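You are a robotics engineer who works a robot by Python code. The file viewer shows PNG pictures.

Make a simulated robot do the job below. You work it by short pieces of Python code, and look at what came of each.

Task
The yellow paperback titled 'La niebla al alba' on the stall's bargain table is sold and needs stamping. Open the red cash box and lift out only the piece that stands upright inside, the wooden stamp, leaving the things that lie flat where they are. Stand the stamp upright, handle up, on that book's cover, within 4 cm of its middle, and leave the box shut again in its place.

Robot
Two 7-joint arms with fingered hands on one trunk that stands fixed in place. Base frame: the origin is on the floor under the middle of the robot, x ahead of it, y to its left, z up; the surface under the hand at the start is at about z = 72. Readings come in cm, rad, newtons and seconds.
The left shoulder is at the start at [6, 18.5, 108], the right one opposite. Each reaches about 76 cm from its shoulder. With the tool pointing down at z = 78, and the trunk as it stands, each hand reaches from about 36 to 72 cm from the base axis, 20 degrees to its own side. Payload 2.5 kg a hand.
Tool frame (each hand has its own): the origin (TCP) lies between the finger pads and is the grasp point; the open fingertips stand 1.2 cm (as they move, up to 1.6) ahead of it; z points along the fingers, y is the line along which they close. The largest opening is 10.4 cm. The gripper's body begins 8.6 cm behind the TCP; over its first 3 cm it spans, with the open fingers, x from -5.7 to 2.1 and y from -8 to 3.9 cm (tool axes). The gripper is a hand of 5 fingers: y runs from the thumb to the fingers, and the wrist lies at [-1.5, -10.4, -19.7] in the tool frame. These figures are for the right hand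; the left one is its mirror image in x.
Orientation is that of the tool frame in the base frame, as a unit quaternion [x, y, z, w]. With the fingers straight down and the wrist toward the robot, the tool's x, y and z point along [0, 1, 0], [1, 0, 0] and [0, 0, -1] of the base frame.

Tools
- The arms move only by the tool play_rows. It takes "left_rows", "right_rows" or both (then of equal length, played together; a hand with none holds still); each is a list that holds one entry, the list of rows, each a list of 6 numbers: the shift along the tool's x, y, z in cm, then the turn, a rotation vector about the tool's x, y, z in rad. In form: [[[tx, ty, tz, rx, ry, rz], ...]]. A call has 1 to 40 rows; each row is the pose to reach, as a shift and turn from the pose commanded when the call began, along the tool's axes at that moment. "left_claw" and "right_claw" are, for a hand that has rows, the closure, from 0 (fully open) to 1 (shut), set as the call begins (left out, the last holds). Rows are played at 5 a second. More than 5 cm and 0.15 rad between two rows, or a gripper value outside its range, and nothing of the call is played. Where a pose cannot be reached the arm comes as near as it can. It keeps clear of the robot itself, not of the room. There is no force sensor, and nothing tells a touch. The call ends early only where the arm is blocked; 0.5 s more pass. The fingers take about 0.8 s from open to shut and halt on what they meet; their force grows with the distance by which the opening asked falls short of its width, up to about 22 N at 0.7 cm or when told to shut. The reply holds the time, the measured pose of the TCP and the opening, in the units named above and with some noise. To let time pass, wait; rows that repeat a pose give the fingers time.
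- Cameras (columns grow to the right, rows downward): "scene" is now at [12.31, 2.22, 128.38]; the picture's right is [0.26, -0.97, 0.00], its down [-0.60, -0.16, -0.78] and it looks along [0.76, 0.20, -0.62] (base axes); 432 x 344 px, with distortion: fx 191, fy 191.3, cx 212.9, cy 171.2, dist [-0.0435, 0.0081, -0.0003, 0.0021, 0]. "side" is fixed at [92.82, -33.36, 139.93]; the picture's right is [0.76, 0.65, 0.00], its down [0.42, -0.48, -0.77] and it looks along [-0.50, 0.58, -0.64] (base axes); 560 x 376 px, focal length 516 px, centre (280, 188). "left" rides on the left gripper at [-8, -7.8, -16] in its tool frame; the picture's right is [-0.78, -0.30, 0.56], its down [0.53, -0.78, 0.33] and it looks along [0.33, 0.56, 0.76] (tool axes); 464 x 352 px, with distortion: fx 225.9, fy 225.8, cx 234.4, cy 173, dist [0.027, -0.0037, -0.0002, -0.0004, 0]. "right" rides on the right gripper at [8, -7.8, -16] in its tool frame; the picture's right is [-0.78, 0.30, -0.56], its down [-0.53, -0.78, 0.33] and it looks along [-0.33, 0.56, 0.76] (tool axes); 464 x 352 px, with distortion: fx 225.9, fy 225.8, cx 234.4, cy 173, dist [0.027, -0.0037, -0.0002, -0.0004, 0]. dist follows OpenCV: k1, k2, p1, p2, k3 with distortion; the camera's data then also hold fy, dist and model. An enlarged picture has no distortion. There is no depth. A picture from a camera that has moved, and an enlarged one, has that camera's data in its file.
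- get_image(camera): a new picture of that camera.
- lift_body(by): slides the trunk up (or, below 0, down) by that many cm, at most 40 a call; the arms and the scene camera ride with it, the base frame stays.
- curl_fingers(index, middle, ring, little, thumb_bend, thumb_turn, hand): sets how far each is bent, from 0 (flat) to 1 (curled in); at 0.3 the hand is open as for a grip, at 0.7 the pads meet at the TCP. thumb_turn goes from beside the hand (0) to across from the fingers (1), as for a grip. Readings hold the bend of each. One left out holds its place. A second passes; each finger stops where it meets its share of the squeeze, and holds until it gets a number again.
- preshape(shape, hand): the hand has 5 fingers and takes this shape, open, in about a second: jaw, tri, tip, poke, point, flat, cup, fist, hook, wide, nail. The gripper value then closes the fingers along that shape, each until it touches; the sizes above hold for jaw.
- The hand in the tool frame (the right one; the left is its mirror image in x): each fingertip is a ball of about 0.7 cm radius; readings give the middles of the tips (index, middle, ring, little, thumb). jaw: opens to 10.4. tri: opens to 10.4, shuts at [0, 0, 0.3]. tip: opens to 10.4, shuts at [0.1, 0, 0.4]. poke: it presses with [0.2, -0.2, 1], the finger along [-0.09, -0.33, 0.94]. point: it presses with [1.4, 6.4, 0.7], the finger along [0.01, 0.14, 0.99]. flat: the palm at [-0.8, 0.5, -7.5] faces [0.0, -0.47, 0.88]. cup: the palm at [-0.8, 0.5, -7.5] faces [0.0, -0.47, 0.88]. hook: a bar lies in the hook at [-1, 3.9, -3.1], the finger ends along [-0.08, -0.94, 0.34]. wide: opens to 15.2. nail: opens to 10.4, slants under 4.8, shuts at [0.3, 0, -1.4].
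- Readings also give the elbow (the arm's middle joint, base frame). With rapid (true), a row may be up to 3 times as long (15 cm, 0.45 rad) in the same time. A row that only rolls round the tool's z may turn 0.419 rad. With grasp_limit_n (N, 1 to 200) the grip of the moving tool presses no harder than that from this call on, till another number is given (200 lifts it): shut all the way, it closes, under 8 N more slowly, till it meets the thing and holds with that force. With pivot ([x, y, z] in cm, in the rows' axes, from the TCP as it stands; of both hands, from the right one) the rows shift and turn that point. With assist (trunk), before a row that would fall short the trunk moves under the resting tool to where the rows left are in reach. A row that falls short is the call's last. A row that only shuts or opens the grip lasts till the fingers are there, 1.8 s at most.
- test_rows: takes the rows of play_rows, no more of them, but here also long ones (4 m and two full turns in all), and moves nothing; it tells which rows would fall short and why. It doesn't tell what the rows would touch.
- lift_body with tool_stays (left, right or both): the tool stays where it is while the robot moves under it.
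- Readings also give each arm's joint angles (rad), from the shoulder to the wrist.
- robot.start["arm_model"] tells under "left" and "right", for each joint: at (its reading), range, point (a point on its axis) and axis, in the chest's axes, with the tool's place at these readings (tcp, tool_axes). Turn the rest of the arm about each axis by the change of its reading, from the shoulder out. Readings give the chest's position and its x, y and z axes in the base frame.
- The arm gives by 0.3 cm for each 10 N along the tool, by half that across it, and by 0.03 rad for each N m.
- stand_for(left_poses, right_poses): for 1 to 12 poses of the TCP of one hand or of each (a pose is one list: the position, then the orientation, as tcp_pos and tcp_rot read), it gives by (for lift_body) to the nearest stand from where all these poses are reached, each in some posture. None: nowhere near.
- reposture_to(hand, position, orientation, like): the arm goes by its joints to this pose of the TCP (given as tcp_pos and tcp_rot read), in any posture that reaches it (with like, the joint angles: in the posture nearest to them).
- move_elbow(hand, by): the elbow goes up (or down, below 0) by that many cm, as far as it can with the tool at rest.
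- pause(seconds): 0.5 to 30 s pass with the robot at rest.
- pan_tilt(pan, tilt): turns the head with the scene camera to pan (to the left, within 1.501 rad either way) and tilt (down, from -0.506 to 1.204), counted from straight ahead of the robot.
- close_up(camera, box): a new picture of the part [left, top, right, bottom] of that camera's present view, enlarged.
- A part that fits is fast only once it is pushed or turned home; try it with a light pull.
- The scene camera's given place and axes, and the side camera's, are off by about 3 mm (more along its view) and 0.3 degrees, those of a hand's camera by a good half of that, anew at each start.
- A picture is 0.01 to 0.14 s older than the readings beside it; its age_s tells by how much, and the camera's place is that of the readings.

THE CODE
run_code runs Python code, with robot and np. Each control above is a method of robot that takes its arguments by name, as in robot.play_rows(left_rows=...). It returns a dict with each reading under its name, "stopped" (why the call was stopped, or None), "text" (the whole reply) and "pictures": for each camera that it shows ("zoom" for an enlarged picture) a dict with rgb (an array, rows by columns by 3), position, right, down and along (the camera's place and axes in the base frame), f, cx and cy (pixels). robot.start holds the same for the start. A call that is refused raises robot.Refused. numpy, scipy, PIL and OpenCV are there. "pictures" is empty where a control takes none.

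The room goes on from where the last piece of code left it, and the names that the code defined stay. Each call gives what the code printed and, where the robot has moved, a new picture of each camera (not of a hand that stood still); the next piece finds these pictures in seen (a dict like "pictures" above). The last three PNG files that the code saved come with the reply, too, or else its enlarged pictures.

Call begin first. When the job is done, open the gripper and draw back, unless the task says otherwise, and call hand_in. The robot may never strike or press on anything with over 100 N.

Request:
begin()

```text
The code runs in /workdir/runs/start0.
time: 0.0
left_tcp_pos: [40.53, 34.23, 98.56]
left_tcp_rot: [0.707, 0.707, 0.0, 0.0]
left_width: 10.37
left_shape: jaw
left_bend: [0.3, 0.3, 0.3, 0.3, 0.3, 0.97]
left_fingertips: [[-0.61, 5.83, 0.32], [1.05, 5.92, 0.43], [2.77, 5.97, 0.0], [4.4, 5.7, -1.92], [0.04, -5.87, 0.17]]
left_joint angles: [0.541, 1.176, 0.126, 2.028, 1.22, -1.749, 0.379]
left_elbow: [13.01, 43.65, 100.54]
right_tcp_pos: [52.71, -6.89, 98.16]
right_tcp_rot: [0.707, 0.707, 0.0, 0.0]
right_width: 10.36
right_shape: jaw
right_bend: [0.3, 0.3, 0.3, 0.3, 0.3, 0.97]
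right_fingertips: [[0.61, 5.83, 0.3], [-1.1, 5.95, 0.37], [-2.78, 5.93, -0.03], [-4.37, 5.65, -1.87], [0.01, -5.84, 0.23]]
right_joint angles: [1.557, 0.497, -1.19, 1.651, -2.136, 1.635, -2.119]
right_elbow: [30.75, -29.42, 108.33]
trunk travel left (down, up): [-47.5, 46.5]
chest position: [0.08, 0.02, 107.97]
chest axes: [[1.0, 0.0, 0.0], [0.0, 1.0, 0.0], [0.0, 0.0, 1.0]]
head pan, tilt: [0.262, 0.67]
at 0 s; pictures: scene, right, left, side
```

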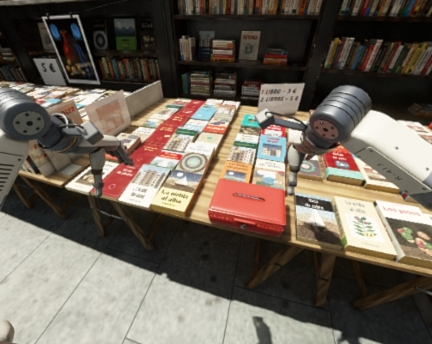

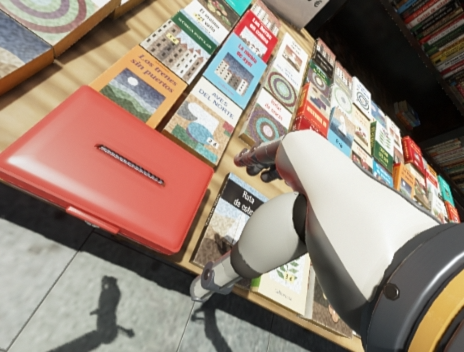

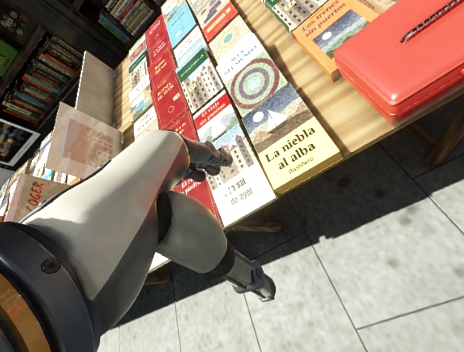

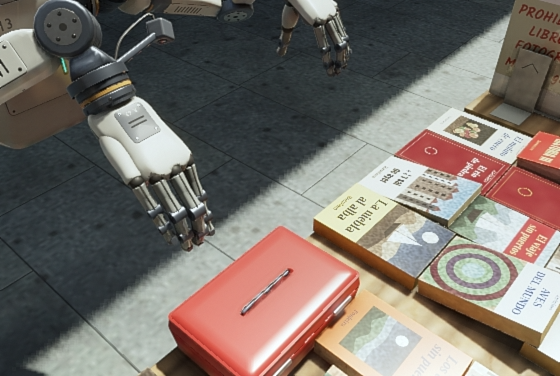

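```python
print(robot.start.keys())
for k,v in robot.start['pictures'].items():
    print(k,{a:b for a,b in v.items() if a!='rgb'})
print(robot.start['arm_model'])
r=robot.close_up(camera='scene',box=[190,160,310,250])
r2=robot.close_up(camera='side',box=[150,210,380,376])
r3=robot.close_up(camera='right',box=[0,70,240,270])
```

```text
dict_keys(['stopped', 'text', 'time', 'left_tcp_pos', 'left_tcp_rot', 'left_width', 'left_shape', 'left_bend', 'left_fingertips', 'left_joint angles', 'left_elbow', 'right_tcp_pos', 'right_tcp_rot', 'right_width', 'right_shape', 'right_bend', 'right_fingertips', 'right_joint angles', 'right_elbow', 'trunk travel left (down, up)', 'chest position', 'chest axes', 'head pan, tilt', 'pictures', 'arm_model'])
scene {'position': array([ 12.31,   2.22, 128.38]), 'right': array([ 0.2582, -0.9661,  0.    ]), 'down': array([-0.5997, -0.1603, -0.784 ]), 'along': array([ 0.7574,  0.2024, -0.6207]), 'f': 191.0, 'cx': 212.9, 'cy': 171.2, 'fy': 191.3, 'dist': array([-0.0435,  0.0081, -0.0003,  0.0021,  0.    ]), 'model': 'radial', 'age_s': 0.131}
right {'position': array([ 44.85,   1.05, 114.38]), 'right': array([ 0.2964, -0.775 ,  0.5581]), 'down': array([-0.7759, -0.5361, -0.3323]), 'along': array([ 0.5568, -0.3346, -0.7603]), 'f': 225.9, 'cx': 234.4, 'cy': 173.0, 'fy': 225.8, 'dist': array([ 0.027 , -0.0037, -0.0002, -0.0004,  0.    ]), 'model': 'radial', 'age_s': 0.138}
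left {'position': array([ 32.82,  26.13, 114.68]), 'right': array([-0.2963, -0.7763, -0.5564]), 'down': array([-0.7773,  0.5345, -0.3319]), 'along': array([ 0.555 ,  0.334 , -0.7618]), 'f': 225.9, 'cx': 234.4, 'cy': 173.0, 'fy': 225.8, 'dist': array([ 0.027 , -0.0037, -0.0002, -0.0004,  0.    ]), 'model': 'radial', 'age_s': 0.114}
side {'position': array([ 92.82, -33.36, 139.93]), 'right': array([0.7557, 0.6549, 0.    ]), 'down': array([ 0.4192, -0.4838, -0.7683]), 'along': array([-0.5031,  0.5806, -0.6401]), 'f': 516.5, 'cx': 280.0, 'cy': 188.0, 'age_s': 0.129}
{'left': {'at': [0.54018, 1.17653, 0.12549, 2.02755, 1.21981, -1.74952, 0.37891], 'range': [[-1.15192, 2.96706], [-0.40143, 2.56563], [-2.56563, 2.56563], [0.03491, 2.51327], [-2.86234, 2.86234], [-2.00713, 2.00713], [-3.00197, 3.00197]], 'point': [[6.0, 12.62, 0.0], [6.0, 18.5, 0.0], [7.6, 25.98, -2.67], [12.92, 43.52, -7.68], [19.16, 42.19, -1.97], [30.17, 35.76, 10.27], [33.48, 35.76, 5.87]], 'axis': [[0.0, -1.0, 0.0], [0.8576, 0.0, 0.5143], [-0.1976, -0.9232, 0.3295], [0.5784, -0.3812, -0.7212], [-0.6232, 0.364, -0.6922], [-0.2955, -0.9291, -0.2226], [-0.6019, 0.0001, 0.7986]], 'slides': [False, False, False, False, False, False, False], 'tcp': [40.62, 34.26, -9.46], 'tool_axes': [[0.0, 1.0, -0.0001], [1.0, 0.0, 0.0001], [0.0001, -0.0001, -1.0]]}, 'right': {'at': [1.55771, 0.49707, -1.19014, 1.65038, -2.13646, 1.63607, -2.11953], 'range': [[-1.15192, 2.96706], [-0.40143, 2.56563], [-2.56563, 2.56563], [0.03491, 2.51327], [-2.86234, 2.86234], [-2.00713, 2.00713], [-3.00197, 3.00197]], 'point': [[6.0, -12.62, 0.0], [6.0, -18.5, 0.0], [13.12, -22.36, -0.09], [30.63, -29.74, 0.42], [35.58, -23.48, 3.49], [42.23, -8.43, 9.95], [45.55, -8.42, 5.56]], 'axis': [[0.0, -1.0, 0.0], [-0.0132, 0.0, -0.9999], [0.8789, -0.4768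, -0.0116], [-0.1649, -0.3265, 0.9307], [0.3763, 0.8514, 0.3654], [-0.6814, 0.5215, -0.5135], [0.6019, 0.0001, -0.7986]], 'slides': [False, False, False, False, False, False, False], 'tcp': [52.68, -6.92, -9.77], 'tool_axes': [[-0.0001, 1.0, 0.0], [1.0, 0.0001, 0.0001], [0.0001, 0.0, -1.0]]}}
at 0 s; pictures: 002_zoom.png, 003_zoom.png, 004_zoom.png
```

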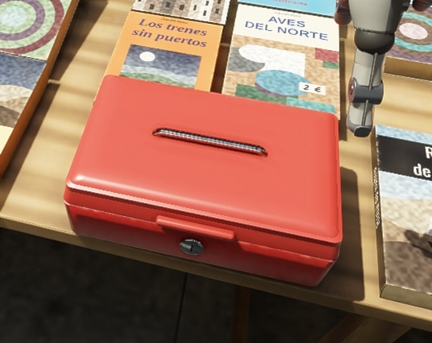

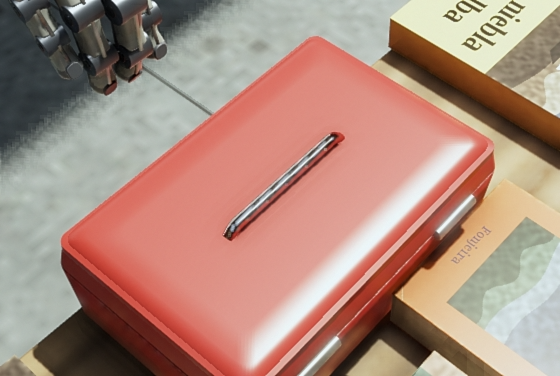

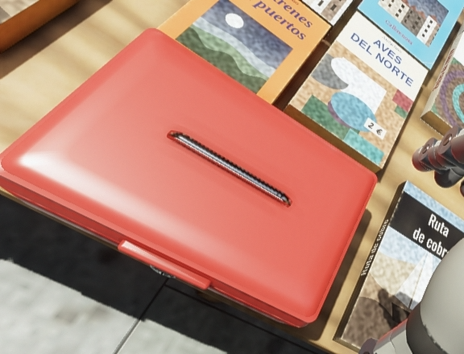

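```python
import cv2
from PIL import Image, ImageDraw
from scipy.spatial.transform import Rotation as Rot
np.set_printoptions(precision=2,suppress=True,linewidth=160)
def ray(p,u,v):
    fy=p.get('fy',p['f'])
    if p.get('dist') is not None:
        K=np.array([[p['f'],0,p['cx']],[0,fy,p['cy']],[0,0,1.]])
        x,y=cv2.undistortPoints(np.array([[[u,v]]],float),K,np.array(p['dist'],float))[0,0]
    else:
        x=(u-p['cx'])/p['f'];y=(v-p['cy'])/fy
    d=np.array(p['right'])*x+np.array(p['down'])*y+np.array(p['along'])
    return np.array(p['position'],float),d/np.linalg.norm(d)
def onz(p,u,v,z):
    o,d=ray(p,u,v);return o+d*(z-o[2])/d[2]
def tri(*obs):
    A=np.zeros((3,3));b=np.zeros(3);rs=[]
    for p,u,v in obs:
        o,d=ray(p,u,v);M=np.eye(3)-np.outer(d,d);A+=M;b+=M@o;rs.append((o,M))
    X=np.linalg.solve(A,b)
    return X,[round(float(np.linalg.norm(M@(X-o))),2) for o,M in rs]
def proj(p,X):
    X=np.atleast_2d(np.array(X,float))-np.array(p['position'])
    c=np.stack([X@np.array(p['right']),X@np.array(p['down']),X@np.array(p['along'])],1)
    K=np.array([[p['f'],0,p['cx']],[0,p.get('fy',p['f']),p['cy']],[0,0,1.]])
    dist=np.array(p['dist'],float) if p.get('dist') is not None else np.zeros(5)
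    return cv2.projectPoints(c,np.zeros(3),np.zeros(3),K,dist)[0][:,0]
def save(p,name,s=2,pts=None,lines=None,grid=False):
    im=Image.fromarray(np.array(p['rgb']).astype(np.uint8));im=im.resize((im.width*s,im.height*s),Image.LANCZOS)
    d=ImageDraw.Draw(im)
    if grid:
        for x in range(0,im.width//s,50):
            d.line([(x+.5)*s,0,(x+.5)*s,8],fill=(0,255,0));d.text((x*s+3,8),str(x),fill=(0,255,0))
        for y in range(0,im.height//s,50):
            d.line([0,(y+.5)*s,8,(y+.5)*s],fill=(0,255,0));d.text((10,y*s),str(y),fill=(0,255,0))
    if pts is not None:
        for q in proj(p,pts):
            x,y=(q+.5)*s;d.ellipse([x-3,y-3,x+3,y+3],outline=(0,255,255))
    if lines is not None:
        for L in lines:
            q=(proj(p,L)+.5)*s;d.line([tuple(a) for a in q],fill=(0,255,255))
    im.save(name)
Zs=r['pictures']['zoom'];Zd=r2['pictures']['zoom'];Zr=r3['pictures']['zoom']
for z in (Zs,Zd,Zr): print({a:b for a,b in z.items() if a!='rgb'},z['rgb'].shape)
save(Zs,'a.png');save(Zd,'b.png');save(Zr,'c.png')
```

```text
{'position': array([ 12.31,   2.22, 128.38]), 'right': array([ 0.26, -0.97,  0.  ]), 'down': array([-0.6 , -0.16, -0.78]), 'along': array([ 0.76,  0.2 , -0.62]), 'f': 678.5, 'cx': 82.2, 'cy': 49.4, 'age_s': 0.131} (343, 432, 3)
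{'position': array([ 92.82, -33.36, 139.93]), 'right': array([0.76, 0.65, 0.  ]), 'down': array([ 0.42, -0.48, -0.77]), 'along': array([-0.5 ,  0.58, -0.64]), 'f': 1170.0, 'cx': 314.0, 'cy': -49.8, 'age_s': 0.129} (376, 560, 3)
{'position': array([ 44.85,   1.05, 114.38]), 'right': array([ 0.3 , -0.78,  0.56]), 'down': array([-0.78, -0.54, -0.33]), 'along': array([ 0.56, -0.33, -0.76]), 'f': 402.3, 'cx': 413.7, 'cy': 182.4, 'age_s': 0.138} (354, 464, 3)
at 0 s; pictures: a.png, b.png, c.png
```

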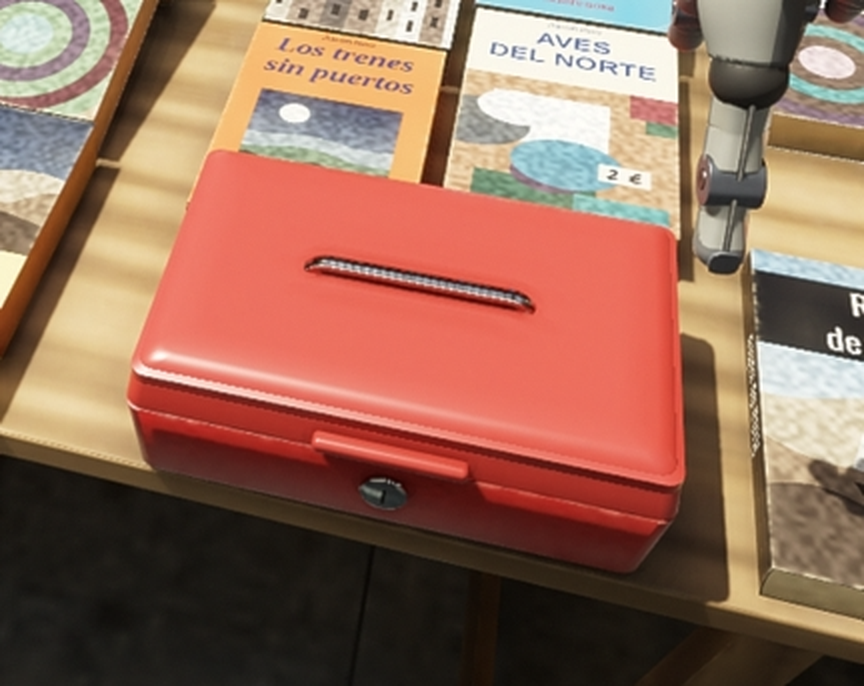

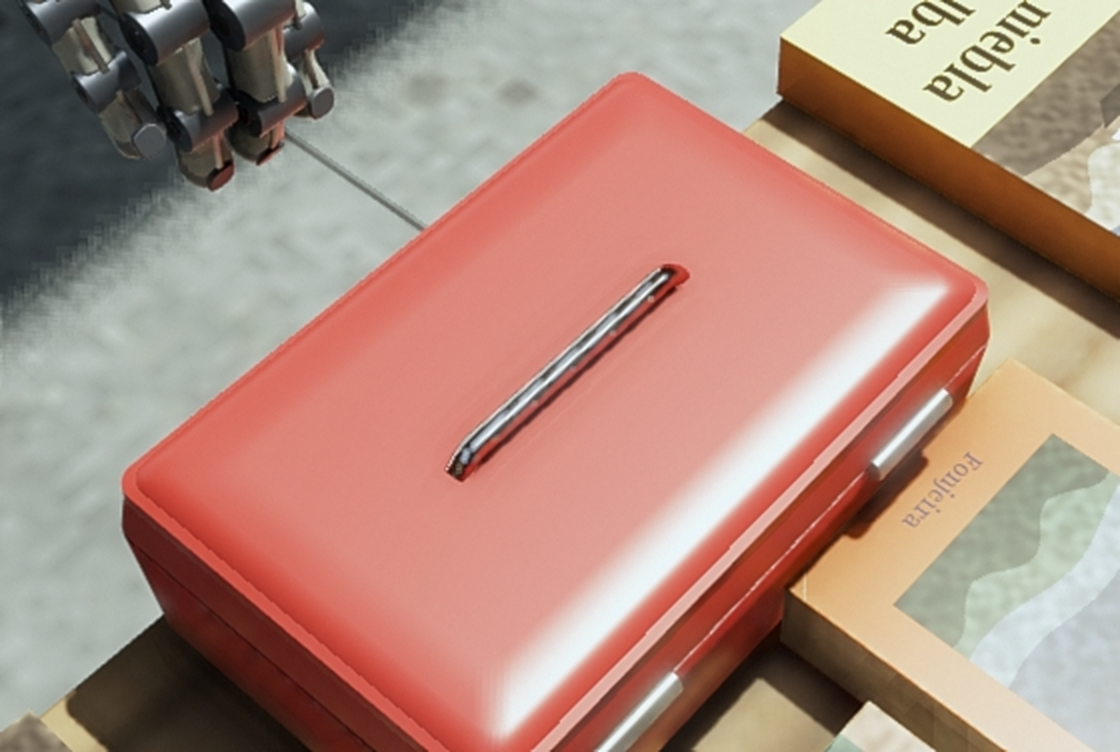

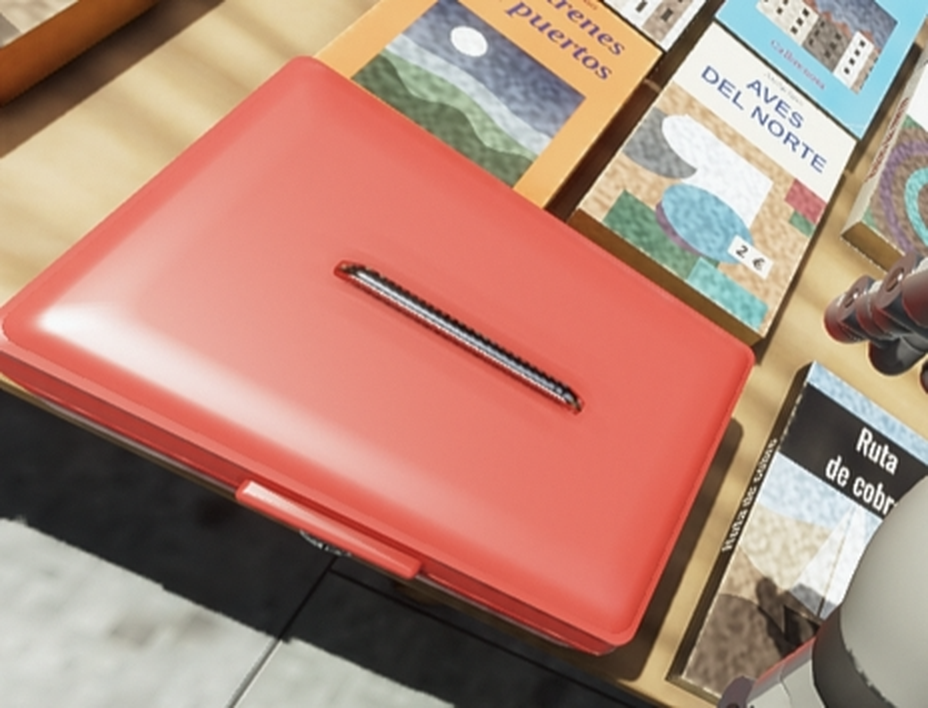

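```python
def h(p,x,y,s=2): return (p,x/s-.5+.5/s,y/s-.5+.5/s)
print('FL top',tri(h(Zs,131,368),h(Zd,630,71),h(Zr,-3,328)))
print('FR top',tri(h(Zs,684,483),h(Zd,123,487),h(Zr,625,645)))
print('BL top',tri(h(Zs,212,151),h(Zd,988,292),h(Zr,302,56)))
print('BR top',tri(h(Zs,674,229),h(Zr,753,354)))
print('handle L',tri(h(Zs,308,267),h(Zd,676,271),h(Zr,340,268)))
print('handle R',tri(h(Zs,533,307),h(Zd,455,474),h(Zr,579,408)))
print('lip L front top',tri(h(Zs,314,441),h(Zr,239,491)))
print('lip R front top',tri(h(Zs,467,472),h(Zr,414,573)))
print('lip R back top',tri(h(Zs,468,463),h(Zr,421,560)))
print('lock',tri(h(Zs,384,493),h(Zr,326,545)))
for nm,a in [('bot FL',h(Zs,155,470)),('bot FR',h(Zs,632,572))]:
    print(nm,onz(*a,72))
S=robot.start['pictures']
for k in S: save(S[k],k+'.png',s=3 if k!='side' else 2,grid=True)
```

```text
FL top (array([52.1 , 14.11, 79.64]), [0.35, 0.26, 0.33])
FR top (array([ 52.12, -10.17,  79.49]), [0.07, 0.12, 0.05])
BL top (array([67.93, 14.21, 79.52]), [0.25, 0.31, 0.06])
BR top (array([68.11, -9.99, 79.63]), [0.07, 0.07])
handle L (array([59.88,  7.44, 80.29]), [0.19, 0.27, 0.13])
handle R (array([60.01, -3.39, 80.29]), [0.16, 0.19, 0.05])
lip L front top (array([51.37,  5.57, 78.01]), [0.09, 0.09])
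lip R front top (array([51.37, -1.26, 78.16]), [0.07, 0.07])
lip R back top (array([51.94, -1.24, 78.07]), [0.05, 0.05])
lock (array([51.42,  2.11, 75.31]), [0.1, 0.1])
bot FL [52.27 13.41 72.  ]
bot FR [52.52 -9.51 72.  ]
at 0 s; pictures: right.png, left.png, side.png
```

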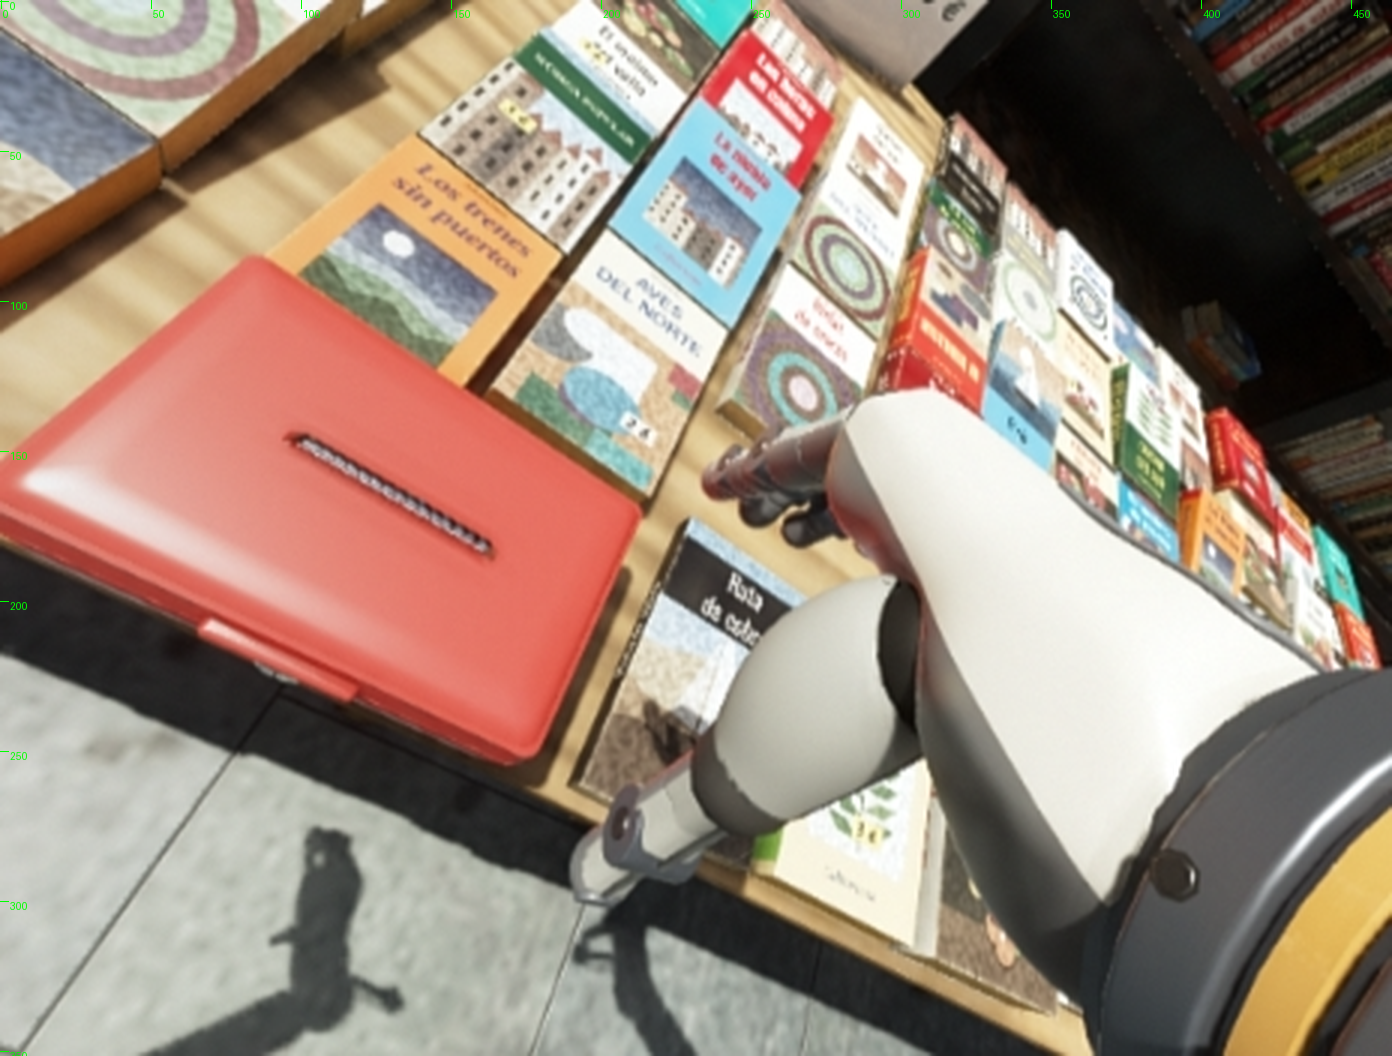

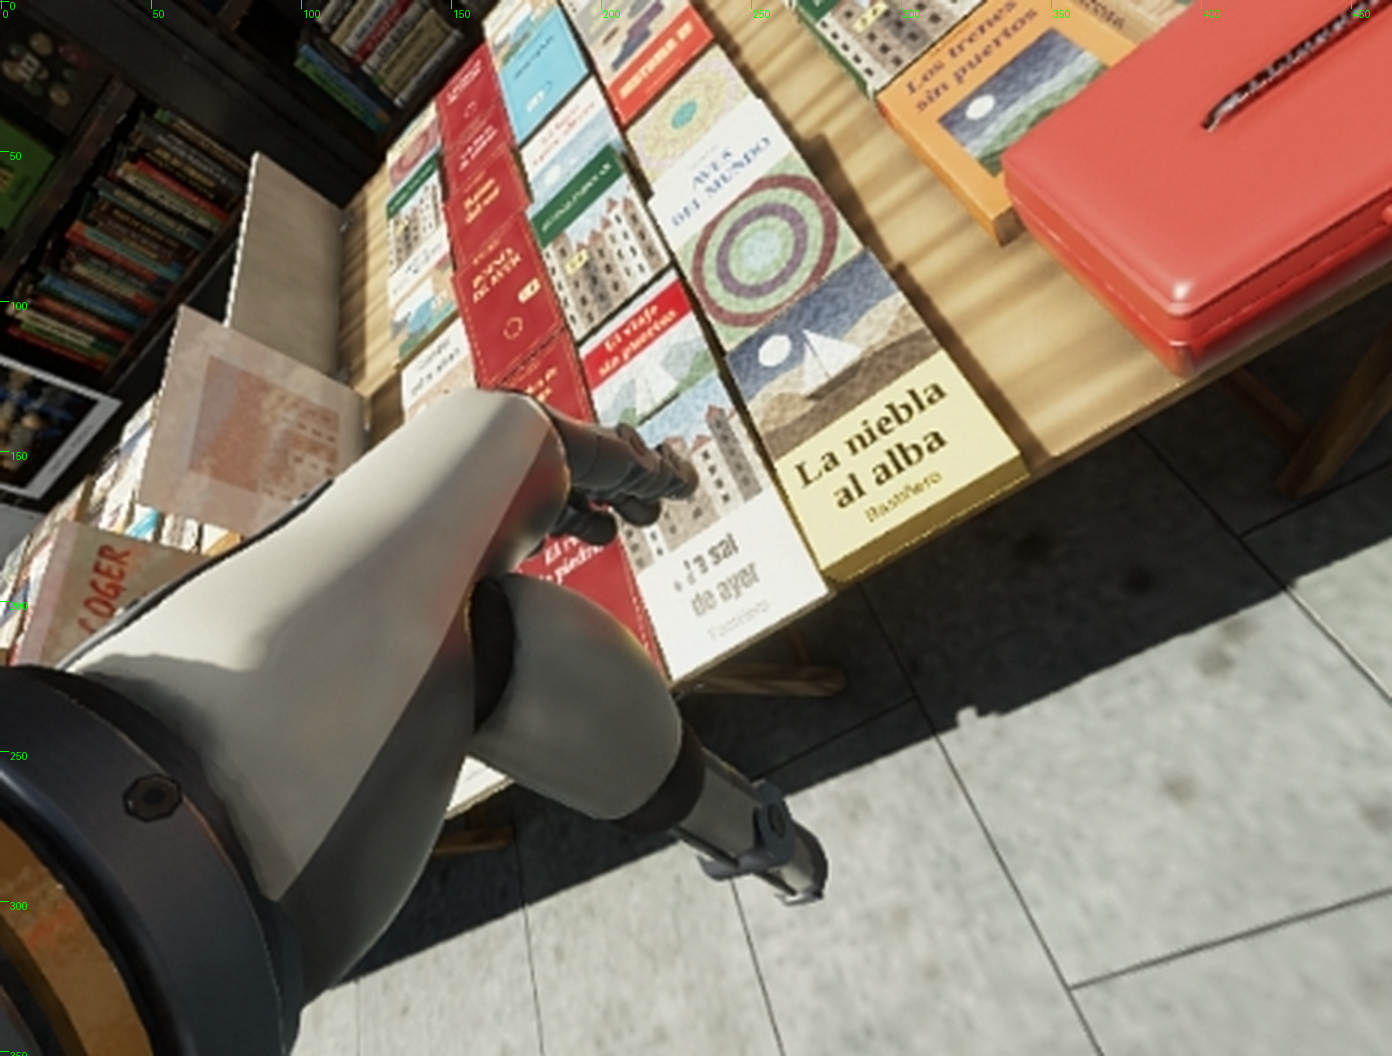

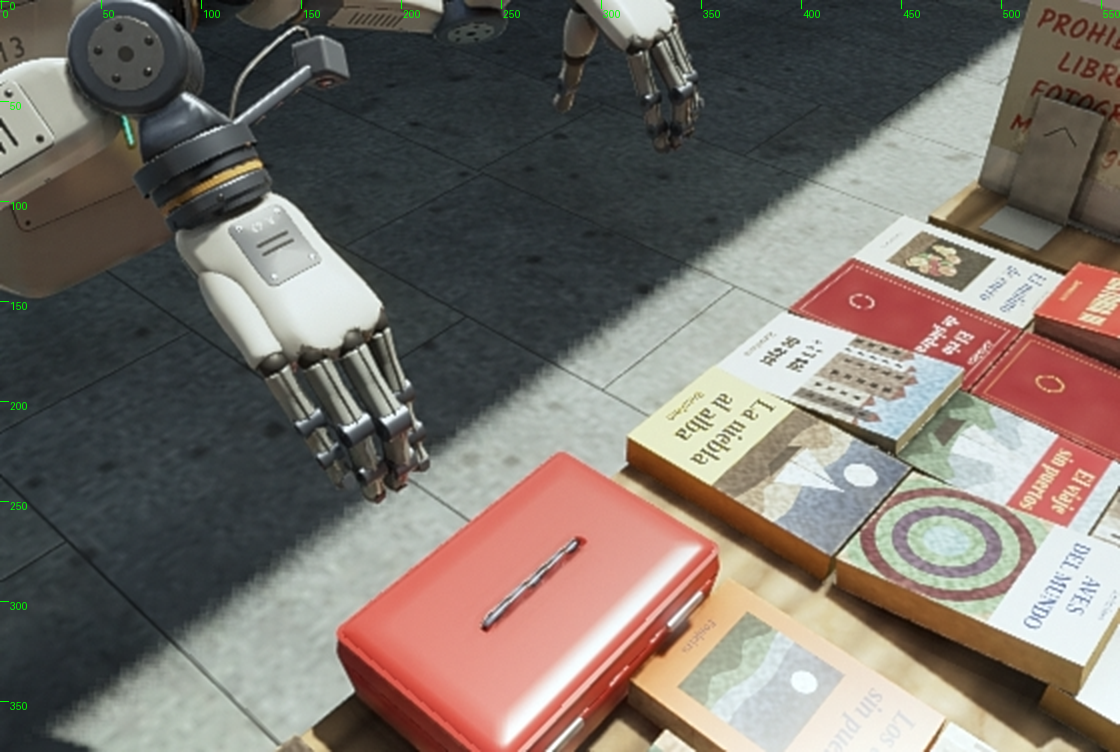

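```python
L=S['left'];D=S['side'];C=S['scene'];Rr=S['right']
print('book FR',tri(h(L,1018,452,3),h(D,628,436)))
print('book FL',tri(h(L,820,570,3),h(D,718,368)))
print('book BR',tri(h(L,869,250,3),h(D,829,558),h(Rr,160,140,3)))
print('book BL',tri(h(L,724,352,3),h(D,911,467)))
print('book FR bottom',tri(h(L,1028,476,3),h(D,628,460)))
print('book BR bottom',tri(h(D,826,577),h(Rr,163,176,3)))
def onx(p,u,v,x):
    o,d=ray(p,u,v);return o+d*(x-o[0])/d[0]
for a in [(875,472),(948,396),(678,680)]:
    print('hinge',onx(*h(Zd,*a),68.4),onx(*h(Zd,*a),68.1))
for a in [(140,409),(660,518),(500,484)]:
    print('seam',onx(*h(Zs,*a),52.0))
for a in [(750,594),(960,371)]:
    print('back seam',onx(*h(Zd,*a),68.1))
r=robot.close_up(camera='scene',box=[225,210,265,240])
r=robot.close_up(camera='right',box=[50,190,130,250])
r=robot.close_up(camera='left',box=[380,40,464,130])
```

```text
book FR (array([52.44, 22.93, 75.45]), [0.19, 0.19])
book FL (array([52.81, 36.84, 75.08]), [0.13, 0.13])
book BR (array([73.47, 22.63, 75.3 ]), [0.14, 0.39, 0.25])
book BL (array([73.84, 35.92, 75.79]), [0.25, 0.25])
book FR bottom (array([52.37, 23.11, 72.19]), [0.11, 0.11])
book BR bottom (array([73.46, 22.6 , 72.73]), [0.15, 0.15])
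hinge [68.4   7.05 77.01] [68.1   7.55 76.23]
hinge [68.4  11.18 76.95] [68.1  11.73 76.18]
hinge [68.4  -2.91 76.98] [68.1  -2.53 76.21]
seam [52.   14.05 76.84]
seam [52.   -9.66 77.02]
seam [52.   -2.75 77.  ]
back seam [68.1   0.94 76.79]
back seam [68.1  12.32 76.95]
at 0 s; pictures: 005_zoom.png, 006_zoom.png, 007_zoom.png
```

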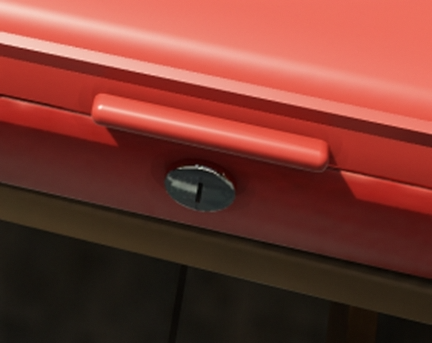

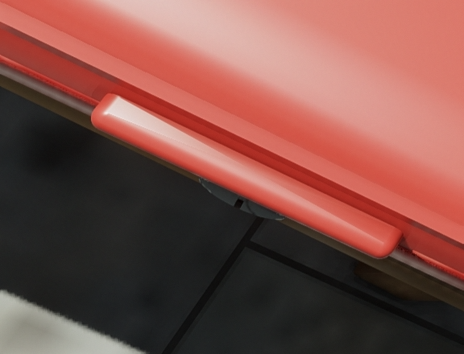

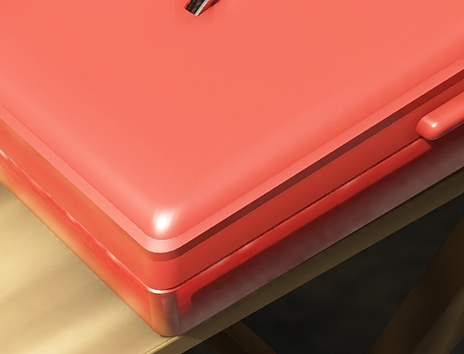

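```python
state=dict(robot.start)
def upd(r):
    for k,v in r.items():
        if k not in('pictures',): state[k]=v
    return r
def pose(hand):
    return np.array(state[hand+'_tcp_pos'],float),Rot.from_quat(state[hand+'_tcp_rot'])
def ori(th,yaw=0,roll=0):
    t=np.radians(th)
    M=np.array([[0,1,0],[np.sin(t),0,np.cos(t)],[np.cos(t),0,-np.sin(t)]]).T
    return Rot.from_euler('z',yaw,degrees=True)*Rot.from_matrix(M)*Rot.from_euler('z',roll,degrees=True)
def mkrows(p0,R0,wps,step=2.5,rstep=0.1):
    rows=[];p,R=p0,R0
    for (q,Q) in wps:
        q=np.array(q,float);dr=(R.inv()*Q).as_rotvec()
        n=max(1,int(np.ceil(max(np.linalg.norm(q-p)/step,np.linalg.norm(dr)/rstep)-1e-6)))
        for i in range(1,n+1):
            pi=p+(q-p)*i/n;Ri=R*Rot.from_rotvec(dr*i/n)
            rows.append([float(a) for a in list(R0.inv().apply(pi-p0))+list((R0.inv()*Ri).as_rotvec())])
        p,R=q,Q
    return rows
cmd={}
def cur(hand):
    p,R=pose(hand)
    if hand in cmd:
        q,Q=cmd[hand]
        if np.linalg.norm(p-q)<0.35 and (R.inv()*Q).magnitude()<0.025: return q,Q
    return p,R
def show(hand):
    p,R=pose(hand);z=R.apply([0,0,1])
    print(hand,'t',state['time'],'pos',p,'pitch %.1f'%np.degrees(np.arcsin(np.clip(-z[2],-1,1))),'w',state[hand+'_width'],'q',np.array(state[hand+'_joint angles']),'elbow',np.array(state[hand+'_elbow']),'chest z',state['chest position'][2],'stopped',state['stopped'])
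def go(hand,wps,claw=None,step=2.5,rstep=0.1,hold=0,**kw):
    p0,R0=cur(hand);rows=mkrows(p0,R0,wps,step,rstep);rows+= [rows[-1]]*hold
    assert len(rows)<=40,len(rows)
    a={hand+'_rows':[rows]}
    if claw is not None:a[hand+'_claw']=claw
    r=upd(robot.play_rows(**a,**kw));cmd[hand]=(np.array(wps[-1][0],float),wps[-1][1])
    show(hand);p,R=pose(hand);print('  err',p-cmd[hand][0],'%.3f'%(R.inv()*cmd[hand][1]).magnitude())
    return r
def test(hand,wps,step=8,rstep=0.3):
    p0,R0=cur(hand);rows=mkrows(p0,R0,wps,step,rstep)
    r=robot.test_rows(**{hand+'_rows':[rows]});print(len(rows),r['text']);return r
def tips(hand):
    p,R=pose(hand);return p+R.apply(np.array(state[hand+'_fingertips']))
HX,HZ=68.4,77.0
def lidpt(a,u,v,y=0):
    a=np.radians(a);return np.array([HX-u*np.cos(a)+v*np.sin(a),y,HZ+u*np.sin(a)+v*np.cos(a)])
pre=[((43,-3,93),ori(55)),((44,-0.3,80),ori(20))]
arc=[]
for a,th in [(0,20),(20,25),(40,35),(60,45),(80,55),(100,60),(110,60)]:
    R=ori(th);t=lidpt(a,17.1 if a==0 else 15.5,-0.6,-0.3);arc.append((t-R.apply([0,-3.5,0.3]),R));print(a,arc[-1][0])
test('right',pre+arc)
```

```text
0 [52.22 -0.3  79.79]
20 [54.84 -0.3  85.04]
40 [57.9  -0.3  89.54]
60 [62.39 -0.3  92.81]
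80 [67.81 -0.3  94.41]
100 [73.38 -0.3  94.38]
110 [76.02 -0.3  93.78]
14 right hand would fall short: row 5, 6, 7, 8, 9, 10, 14 (row 5: joint 3, 6 at its end (1 is at the shoulder); short by 2.8 cm and 0.14 rad; no clear posture reaches the last pose from here; with assist the robot looks for a place from which the rows are in reach)
right fingertips at the last pose, as now bent (base frame): [[81.2, 0.3, 96.5], [81.3, -1.4, 96.5], [81.1, -3.1, 96.8], [80.0, -4.6, 98.3], [71.0, -0.3, 90.7]]
at 0 s; pictures: scene, side
```

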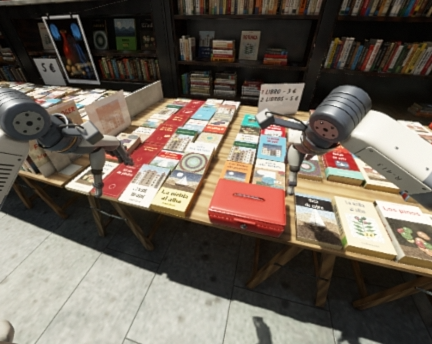

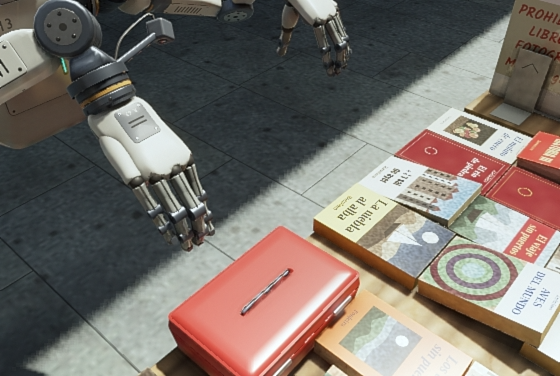

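```python
from scipy.optimize import least_squares
AM=robot.start['arm_model']
def fk(hand,q,cz=None):
    m=AM[hand];cz=state['chest position'][2] if cz is None else cz
    R=np.eye(3);t=np.zeros(3);pts=[]
    for i in range(7):
        a=np.array(m['axis'][i]);a=a/np.linalg.norm(a);p=np.array(m['point'][i])
        pts.append(R@p+t)
        Ri=cv2.Rodrigues(a*(q[i]-m['at'][i]))[0]
        t=t+R@(p-Ri@p);R=R@Ri
    off=np.array([0.08,0.02,cz])
    return R@np.array(m['tcp'])+t+off,R@np.array(m['tool_axes']).T,np.array(pts)+off
def ik(hand,p,Rq,q0,cz=None,w=0.05,wm=0.0):
    m=AM[hand];lo,hi=np.array(m['range']).T;M=Rq.as_matrix();mid=(lo+hi)/2;hw=(hi-lo)/2
    def f(q):
        a,b,_=fk(hand,q,cz)
        return np.r_[a-p,30*cv2.Rodrigues(M.T@b)[0].ravel(),w*(q-q0),wm*((q-mid)/hw)**4]
    s=least_squares(f,np.clip(q0,lo+1e-3,hi-1e-3),bounds=(lo,hi),max_nfev=60)
    e=np.linalg.norm(s.fun[:6]);return s.x,e,np.min(np.minimum(s.x-lo,hi-s.x))
rng=np.random.default_rng(0)
def sols(hand,p,R,cz=None,n=20):
    lo,hi=np.array(AM[hand]['range']).T;out=[]
    for i in range(n):
        q,e,mg=ik(hand,np.array(p,float),R,rng.uniform(lo,hi),cz,w=0.0,wm=0.3)
        if e<0.1 and not any(np.abs(q-o[0]).max()<0.25 for o in out): out.append((q,mg))
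    return sorted(out,key=lambda o:-o[1])
for cz in (108,100):
    print('cz',cz)
    for q,mg in sols('right',pre[1][0],pre[1][1],cz,12):
        print(' start',q,'%.2f'%mg,fk('right',q,cz)[2][3])
        for p,R in arc:
            q,e,mg=ik('right',p,R,q,cz,wm=0.3);print('     ',q,'e%.2f m%.2f'%(e,mg),fk('right',q,cz)[2][3])
```

```text
cz 108
 start [ 0.16  0.31 -1.18  1.66  1.47  1.22 -1.31] 0.71 [ 11.05 -24.93  82.18]
      [ 0.3   0.2  -1.05  1.42  1.49  1.05 -1.2 ] e0.00 m0.60 [ 14.94 -22.16  82.68]
      [ 0.35  0.2  -0.93  1.62  1.78  0.92 -1.54] e0.00 m0.60 [ 16.29 -22.17  83.19]
      [ 0.5   0.17 -0.85  1.73  2.29  0.97 -1.97] e0.00 m0.57 [ 20.21 -21.45  85.09]
      [ 0.7   0.06 -0.71  1.61  2.65  1.04 -2.28] e0.01 m0.21 [ 24.66 -18.78  88.3 ]
      [ 0.91 -0.12 -0.5   1.26  2.83  1.02 -2.54] e0.01 m0.03 [ 28.24 -14.36  93.  ]
      [ 1.18 -0.27 -0.23  0.69  2.78  0.8  -2.64] e0.01 m0.09 [ 30.8  -10.81 100.06]
      [ 1.44 -0.33  0.24  0.16  2.3   0.51 -2.52] e0.55 m0.07 [ 31.78 -10.06 106.6 ]
 start [ 0.26  0.34 -1.31  1.66 -1.58 -1.32  1.82] 0.69 [ 13.33 -25.67  82.92]
      [ 0.38  0.24 -1.17  1.42 -1.55 -1.14  1.94] e0.00 m0.64 [ 16.7  -23.08  83.52]
      [ 0.43  0.25 -1.05  1.62 -1.29 -1.02  1.64] e0.00 m0.65 [ 18.14 -23.51  84.28]
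      [ 0.54  0.2  -0.9   1.73 -0.84 -1.01  1.21] e0.00 m0.60 [ 20.97 -22.21  85.69]
      [ 0.77  0.13 -0.82  1.61 -0.44 -1.09  0.97] e0.00 m0.53 [ 25.83 -20.55  89.6 ]
      [ 1.1   0.11 -0.92  1.26 -0.06 -1.08  0.95] e0.00 m0.51 [ 30.75 -19.81  96.92]
      [ 1.43 -0.01 -1.27  0.69  0.34 -0.81  1.02] e0.00 m0.39 [ 32.88 -16.32 104.8 ]
      [ 1.5  -0.23 -1.32  0.18  0.52 -0.54  0.86] e0.57 m0.14 [ 31.89 -10.41 106.67]
 start [ 0.05  0.26 -1.04  1.66 -1.79 -1.09  1.85] 0.66 [  8.41 -23.62  81.52]
      [ 0.35  0.22 -1.12  1.42 -1.59 -1.1   1.94] e0.00 m0.63 [ 15.97 -22.72  83.15]
      [ 0.42  0.25 -1.04  1.62 -1.3  -1.01  1.63] e0.00 m0.65 [ 17.93 -23.37  84.15]
      [ 0.52  0.18 -0.88  1.73 -0.85 -0.99  1.19] e0.00 m0.58 [ 20.57 -21.81  85.37]
      [ 0.73  0.1  -0.77  1.61 -0.47 -1.06  0.92] e0.00 m0.50 [ 25.26 -19.69  88.92]
      [ 1.09  0.1  -0.89  1.26 -0.08 -1.08  0.93] e0.00 m0.50 [ 30.6  -19.52  96.56]
      [ 1.43 -0.01 -1.26  0.69  0.34 -0.81  1.01] e0.00 m0.39 [ 32.87 -16.3  104.76]
      [ 1.5  -0.23 -1.32  0.18  0.52 -0.54  0.86] e0.57 m0.14 [ 31.89 -10.41 106.67]
cz 100
 start [ 0.23  0.35 -1.18  1.97 -1.48 -1.21  1.52] 0.54 [ 12.65 -26.08  74.86]
      [ 0.37  0.27 -1.05  1.73 -1.39 -1.05  1.62] e0.00 m0.68 [ 16.68 -24.11  75.73]
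      [ 0.46  0.22 -0.92  1.85 -1.08 -1.    1.28] e0.00 m0.62 [ 18.93 -22.76  76.55]
      [ 0.72  0.2  -0.89  1.86 -0.6  -1.17  1.02] e0.00 m0.60 [ 24.62 -22.26  80.63]
      [ 1.05  0.2  -0.92  1.66 -0.2  -1.28  0.98] e0.00 m0.60 [ 29.9  -22.23  87.68]
      [ 1.41  0.17 -1.12  1.25  0.23 -1.17  1.03] e0.00 m0.58 [ 32.77 -21.37  96.48]
      [ 1.62 -0.03 -1.32  0.64  0.57 -0.87  0.9 ] e0.00 m0.37 [ 32.97 -15.82 101.76]
      [ 1.66 -0.23 -1.33  0.17  0.73 -0.64  0.7 ] e0.77 m0.14 [ 31.78 -10.38 102.69]
 start [-0.09  0.16 -0.84  1.97 -1.73 -0.83  1.53] 0.54 [  4.94 -21.21  73.09]
      [ 0.29  0.22 -0.95  1.73 -1.46 -0.96  1.6 ] e0.00 m0.62 [ 14.85 -22.83  74.75]
      [ 0.44  0.21 -0.9   1.85 -1.08 -0.98  1.27] e0.00 m0.61 [ 18.64 -22.5   76.35]
      [ 0.72  0.2  -0.89  1.86 -0.6  -1.18  1.02] e0.00 m0.60 [ 24.63 -22.27  80.64]
      [ 0.96  0.12 -0.79  1.66 -0.27 -1.25  0.85] e0.00 m0.52 [ 28.92 -20.26  85.56]
      [ 1.3   0.11 -0.92  1.25  0.1  -1.19  0.88] e0.00 m0.51 [ 32.42 -19.77  93.85]
      [ 1.6  -0.03 -1.28  0.64  0.54 -0.88  0.88] e0.00 m0.37 [ 32.98 -15.74 101.49]
      [ 1.66 -0.23 -1.32  0.17  0.72 -0.64  0.7 ] e0.77 m0.14 [ 31.78 -10.38 102.69]
 start [-0.07  0.18 -0.87  1.97  1.44  0.86 -1.61] 0.54 [  5.6  -21.8   73.13]
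      [ 0.21  0.16 -0.85  1.73  1.6   0.86 -1.55] e0.00 m0.56 [ 13.07 -21.35  74.  ]
      [ 0.42  0.19 -0.88  1.85  2.05  0.96 -1.88] e0.00 m0.60 [ 18.27 -22.18  76.11]
      [ 0.66  0.15 -0.82  1.86  2.51  1.13 -2.2 ] e0.00 m0.35 [ 23.58 -20.98  79.49]
      [ 0.84 -0.01 -0.62  1.66  2.78  1.19 -2.47] e0.01 m0.09 [ 27.32 -17.03  83.27]
      [ 1.07 -0.2  -0.37  1.25  2.86  1.16 -2.69] e0.01 m0.00 [ 30.   -12.37  88.88]
      [ 1.37 -0.31 -0.1   0.64  2.78  0.91 -2.74] e0.01 m0.08 [31.58 -9.97 96.8 ]
      [ 1.6  -0.35  0.44  0.16  2.26  0.63 -2.66] e0.75 m0.05 [ 31.69 -10.1  102.66]
at 0 s; pictures: none, as the robot has not moved
```

```python
go('right',[((44,-14,100),ori(85))])
q,e,mg=ik('right',np.array([42,-12,99.]),ori(55),np.array([0.77,0.13,-0.82,1.61,-0.44,-1.09,0.97]),wm=0.3);print(q,e,mg)
r=upd(robot.reposture_to(hand='right',position=[42,-12,99],orientation=[float(a) for a in ori(55).as_quat()],like=[float(a) for a in q]));show('right');print(r['text'])
```

```text
right t 1.4 pos [ 43.94 -14.12 100.08] pitch 84.6 w 10.38 q [ 1.53  0.89 -1.07  2.18 -2.03  1.72 -2.  ] elbow [ 24.54 -38.1  107.93] chest z 107.97 stopped None
  err [-0.06 -0.12  0.08] 0.007
[ 0.7   0.4  -0.55  2.51  0.02 -1.88  0.67] 3.068386069612475 4.440892098500626e-16
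Traceback (most recent call last):
  File "code7", line 4, in <module>
    r=upd(robot.reposture_to(hand='right',position=[42,-12,99],orientation=[float(a) for a in ori(55).as_quat()],like=[float(a) for a in q]));show('right');print(r['text'])
          ~~~~~~~~~~~~~~~~~~^^^^^^^^^^^^^^^^^^^^^^^^^^^^^^^^^^^^^^^^^^^^^^^^^^^^^^^^^^^^^^^^^^^^^^^^^^^^^^^^^^^^^^^^^^^^^^^^^^^^^^^^^^^^^^^^
Refused: it found no way there; nothing moved
at 1 s; pictures: scene, right, side
```

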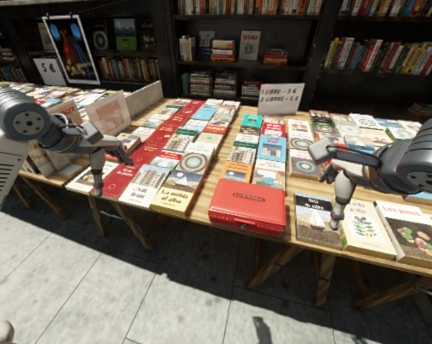

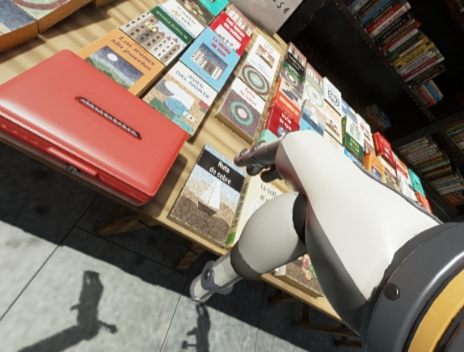

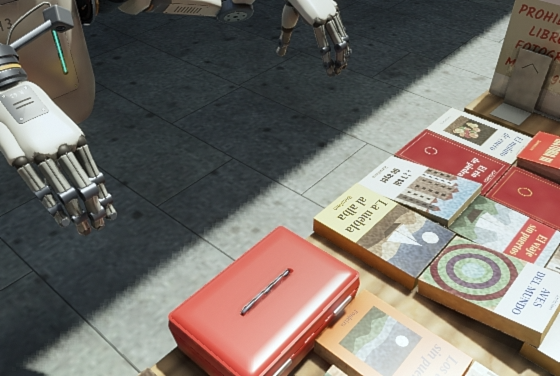

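```python
q0=np.array(state['right_joint angles'])
for p,th in [((55,-15,100),40),((56,-18,102),30),((52,-20,98),45),((58,-15,104),20)]:
    q,e,mg=ik('right',np.array(p,float),ori(th),np.array([0.77,0.13,-0.82,1.61,-0.44,-1.09,0.97]),wm=0.3);print(p,th,q,e,mg)
    print(np.array([fk('right',q0+(q-q0)*s)[0] for s in np.linspace(0,1,9)]).T)
```

```text
(55, -15, 100) 40 [ 0.56  0.6  -0.49  2.21 -0.11 -1.14  0.8 ] 0.0019906223490782395 0.3021945762613085
[[ 44.03  40.31  35.8   34.14  37.02  43.41  50.41  54.9   55.  ]
 [-14.12  -2.71   5.06   7.4    4.66  -1.14  -7.44 -12.31 -15.  ]
 [ 99.97 100.37 106.1  114.76 122.18 124.65 120.73 111.6  100.  ]]
(56, -18, 102) 30 [ 0.5   0.74 -0.48  2.18 -0.26 -0.91  1.01] 0.0015267518053370347 0.33483397546645177
[[ 44.03  41.02  37.6   36.55  39.1   44.42  50.37  54.73  56.  ]
 [-14.12  -3.97   3.2    5.81   3.91  -1.14  -7.42 -13.33 -18.  ]
 [ 99.97  99.9  104.49 111.7  118.14 120.82 118.44 111.6  102.  ]]
(52, -20, 98) 45 [ 0.44  0.89 -0.4   2.31  0.08 -1.1   0.92] 0.003895537086469727 0.19998835166705176
[[ 44.03  40.    35.73  34.62  37.85  43.96  49.98  53.15  52.  ]
 [-14.12  -3.71   3.2    4.91   1.77  -4.28 -10.9  -16.36 -20.  ]
 [ 99.97 100.   105.44 113.61 120.25 121.92 117.62 108.76  98.  ]]
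(58, -15, 104) 20 [ 0.52  0.58 -0.53  2.06 -0.58 -0.79  1.1 ] 0.0005963987325681834 0.4516604670282218
[[ 44.03  41.87  39.16  38.28  40.44  45.17  50.83  55.57  58.  ]
 [-14.12  -3.96   3.53   6.84   5.89   1.75  -3.96  -9.83 -15.  ]
 [ 99.97  99.89 103.94 110.45 116.53 119.56 118.19 112.63 104.  ]]
at 1 s; pictures: none, as the robot has not moved
```

```python
for p,th,yaw in [((60,-25,100),40,0),((62,-25,102),30,0),((60,-28,100),45,10),((64,-22,100),45,15),((62,-22,105),25,10)]:
    p=np.array(p,float);R=ori(th,yaw)
    qa=q0.copy();pc,Rc=pose('right')
    for s in np.linspace(0.2,1,5):
        qa,e,mga=ik('right',pc+(p-pc)*s,Rc*Rot.from_rotvec((Rc.inv()*R).as_rotvec()*s),qa,wm=0.3)
    qb,e2,mg=ik('right',p,R,np.array([0.77,0.13,-0.82,1.61,-0.44,-1.09,0.97]),wm=0.3)
    P=np.array([fk('right',qa+(qb-qa)*s)[0] for s in np.linspace(0,1,11)])
    print(p,th,yaw,qa,'%.2f %.2f'%(e,mga),qb,'%.2f %.2f'%(e2,mg),'dev %.1f'%np.linalg.norm(P-p,axis=1).max(),'minz %.1f'%P[:,2].min())
```

```text
[ 60. -25. 100.] 40 0 [ 0.48  0.43 -0.    1.94 -2.86  0.88 -2.94] 0.07 0.00 [ 0.56  0.81 -0.33  1.94  0.18 -0.79  0.72] 0.00 0.57 dev 23.6 minz 100.0
[ 62. -25. 102.] 30 0 [ 0.48  0.39  0.01  1.85 -2.86  0.63 -3.  ] 0.56 0.00 [ 0.59  0.81 -0.42  1.86 -0.11 -0.6   0.98] 0.00 0.66 dev 19.2 minz 102.0
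[ 60. -28. 100.] 45 10 [ 0.9   1.21 -0.8   1.79 -2.53  0.44 -2.38] 0.00 0.34 [ 0.69  1.09 -0.48  1.79  0.72 -0.53  0.51] 0.00 0.72 dev 16.5 minz 100.0
[ 64. -22. 100.] 45 15 [ 1.17  1.02 -1.07  1.64 -2.53  0.41 -2.38] 0.00 0.33 [ 0.97  0.94 -0.77  1.64  0.71 -0.5   0.5 ] 0.00 0.88 dev 15.9 minz 100.0
[ 62. -22. 105.] 25 10 [ 0.55  0.64 -0.2   1.82 -2.81  0.44 -2.74] 0.01 0.05 [ 0.64  0.84 -0.44  1.83 -0.01 -0.4   0.95] 0.00 0.69 dev 14.4 minz 105.0
at 1 s; pictures: none, as the robot has not moved
```

```python
p=np.array([63,-24,102.]);R=ori(42,15)
go('right',[(p,R)])
q,e,mg=ik('right',p,R,np.array([0.97,0.94,-0.77,1.64,0.71,-0.5,0.5]),wm=0.3);print(q,e,mg)
r=upd(robot.reposture_to(hand='right',position=[float(a) for a in p],orientation=[float(a) for a in R.as_quat()],like=[float(a) for a in q]));show('right')
```

```text
right t 3.8 pos [ 63.11 -24.16 101.99] pitch 42.0 w 10.38 q [ 1.16  1.1  -1.04  1.66 -2.49  0.35 -2.41] elbow [ 19.02 -41.88 103.6 ] chest z 107.97 stopped None
  err [ 0.11 -0.16 -0.01] 0.005
[ 0.95  1.02 -0.74  1.67  0.76 -0.44  0.49] 2.0002434247481702e-05 0.8415072686494351
right t 8.4 pos [ 63.01 -23.94 101.98] pitch 42.0 w 10.38 q [ 0.96  1.02 -0.75  1.67  0.76 -0.44  0.5 ] elbow [ 19.53 -40.75 100.54] chest z 107.94 stopped None
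at 8 s; pictures: scene, right, side
```

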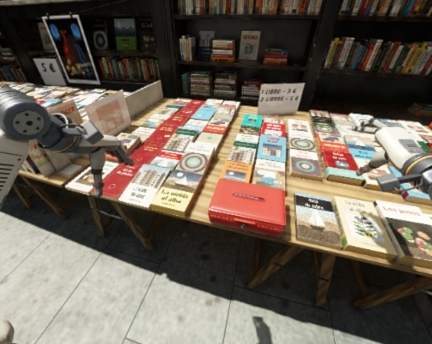

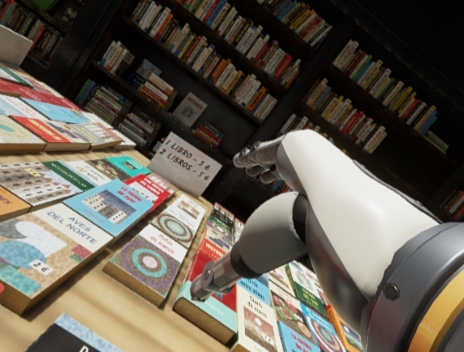

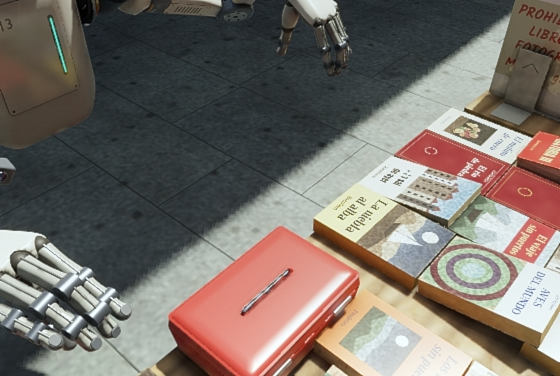

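```python
pre=[((51,-7,92),ori(27,4)),((46,-0.3,85),ori(20)),((46,-0.3,80),ori(20))]
r=test('right',pre+arc[:-1])
if 'short' not in r['text'].split('\n')[0] or 'no row' in r['text']:
    go('right',pre,claw=0.4);print(tips('right'),state['right_fingertips'],state['right_bend'])
```

```text
12 every row is in reach
right fingertips at the last pose, as now bent (base frame): [[78.6, 0.3, 97.0], [78.7, -1.4, 97.0], [78.5, -3.1, 97.3], [77.4, -4.6, 98.9], [68.4, -0.3, 91.3]]
right t 12.2 pos [46.08 -0.08 79.92] pitch 19.7 w 6.25 q [ 0.03  0.18 -0.92  1.6  -1.87 -0.99  1.9 ] elbow [  8.2  -21.43  81.02] chest z 108.0 stopped None
  err [ 0.08  0.22 -0.08] 0.007
[[47.73  0.56 83.39]
 [47.77 -1.21 83.38]
 [47.37 -2.73 83.57]
 [46.22 -4.26 83.87]
 [45.02 -0.04 76.21]] [[0.66, 3.82, 0.38], [-1.11, 3.83, 0.42], [-2.63, 3.88, -0.02], [-4.16, 3.79, -1.2], [0.02, -3.85, 0.26]] [0.46, 0.46, 0.46, 0.47, 0.46, 0.99]
at 12 s; pictures: scene, right, side
```

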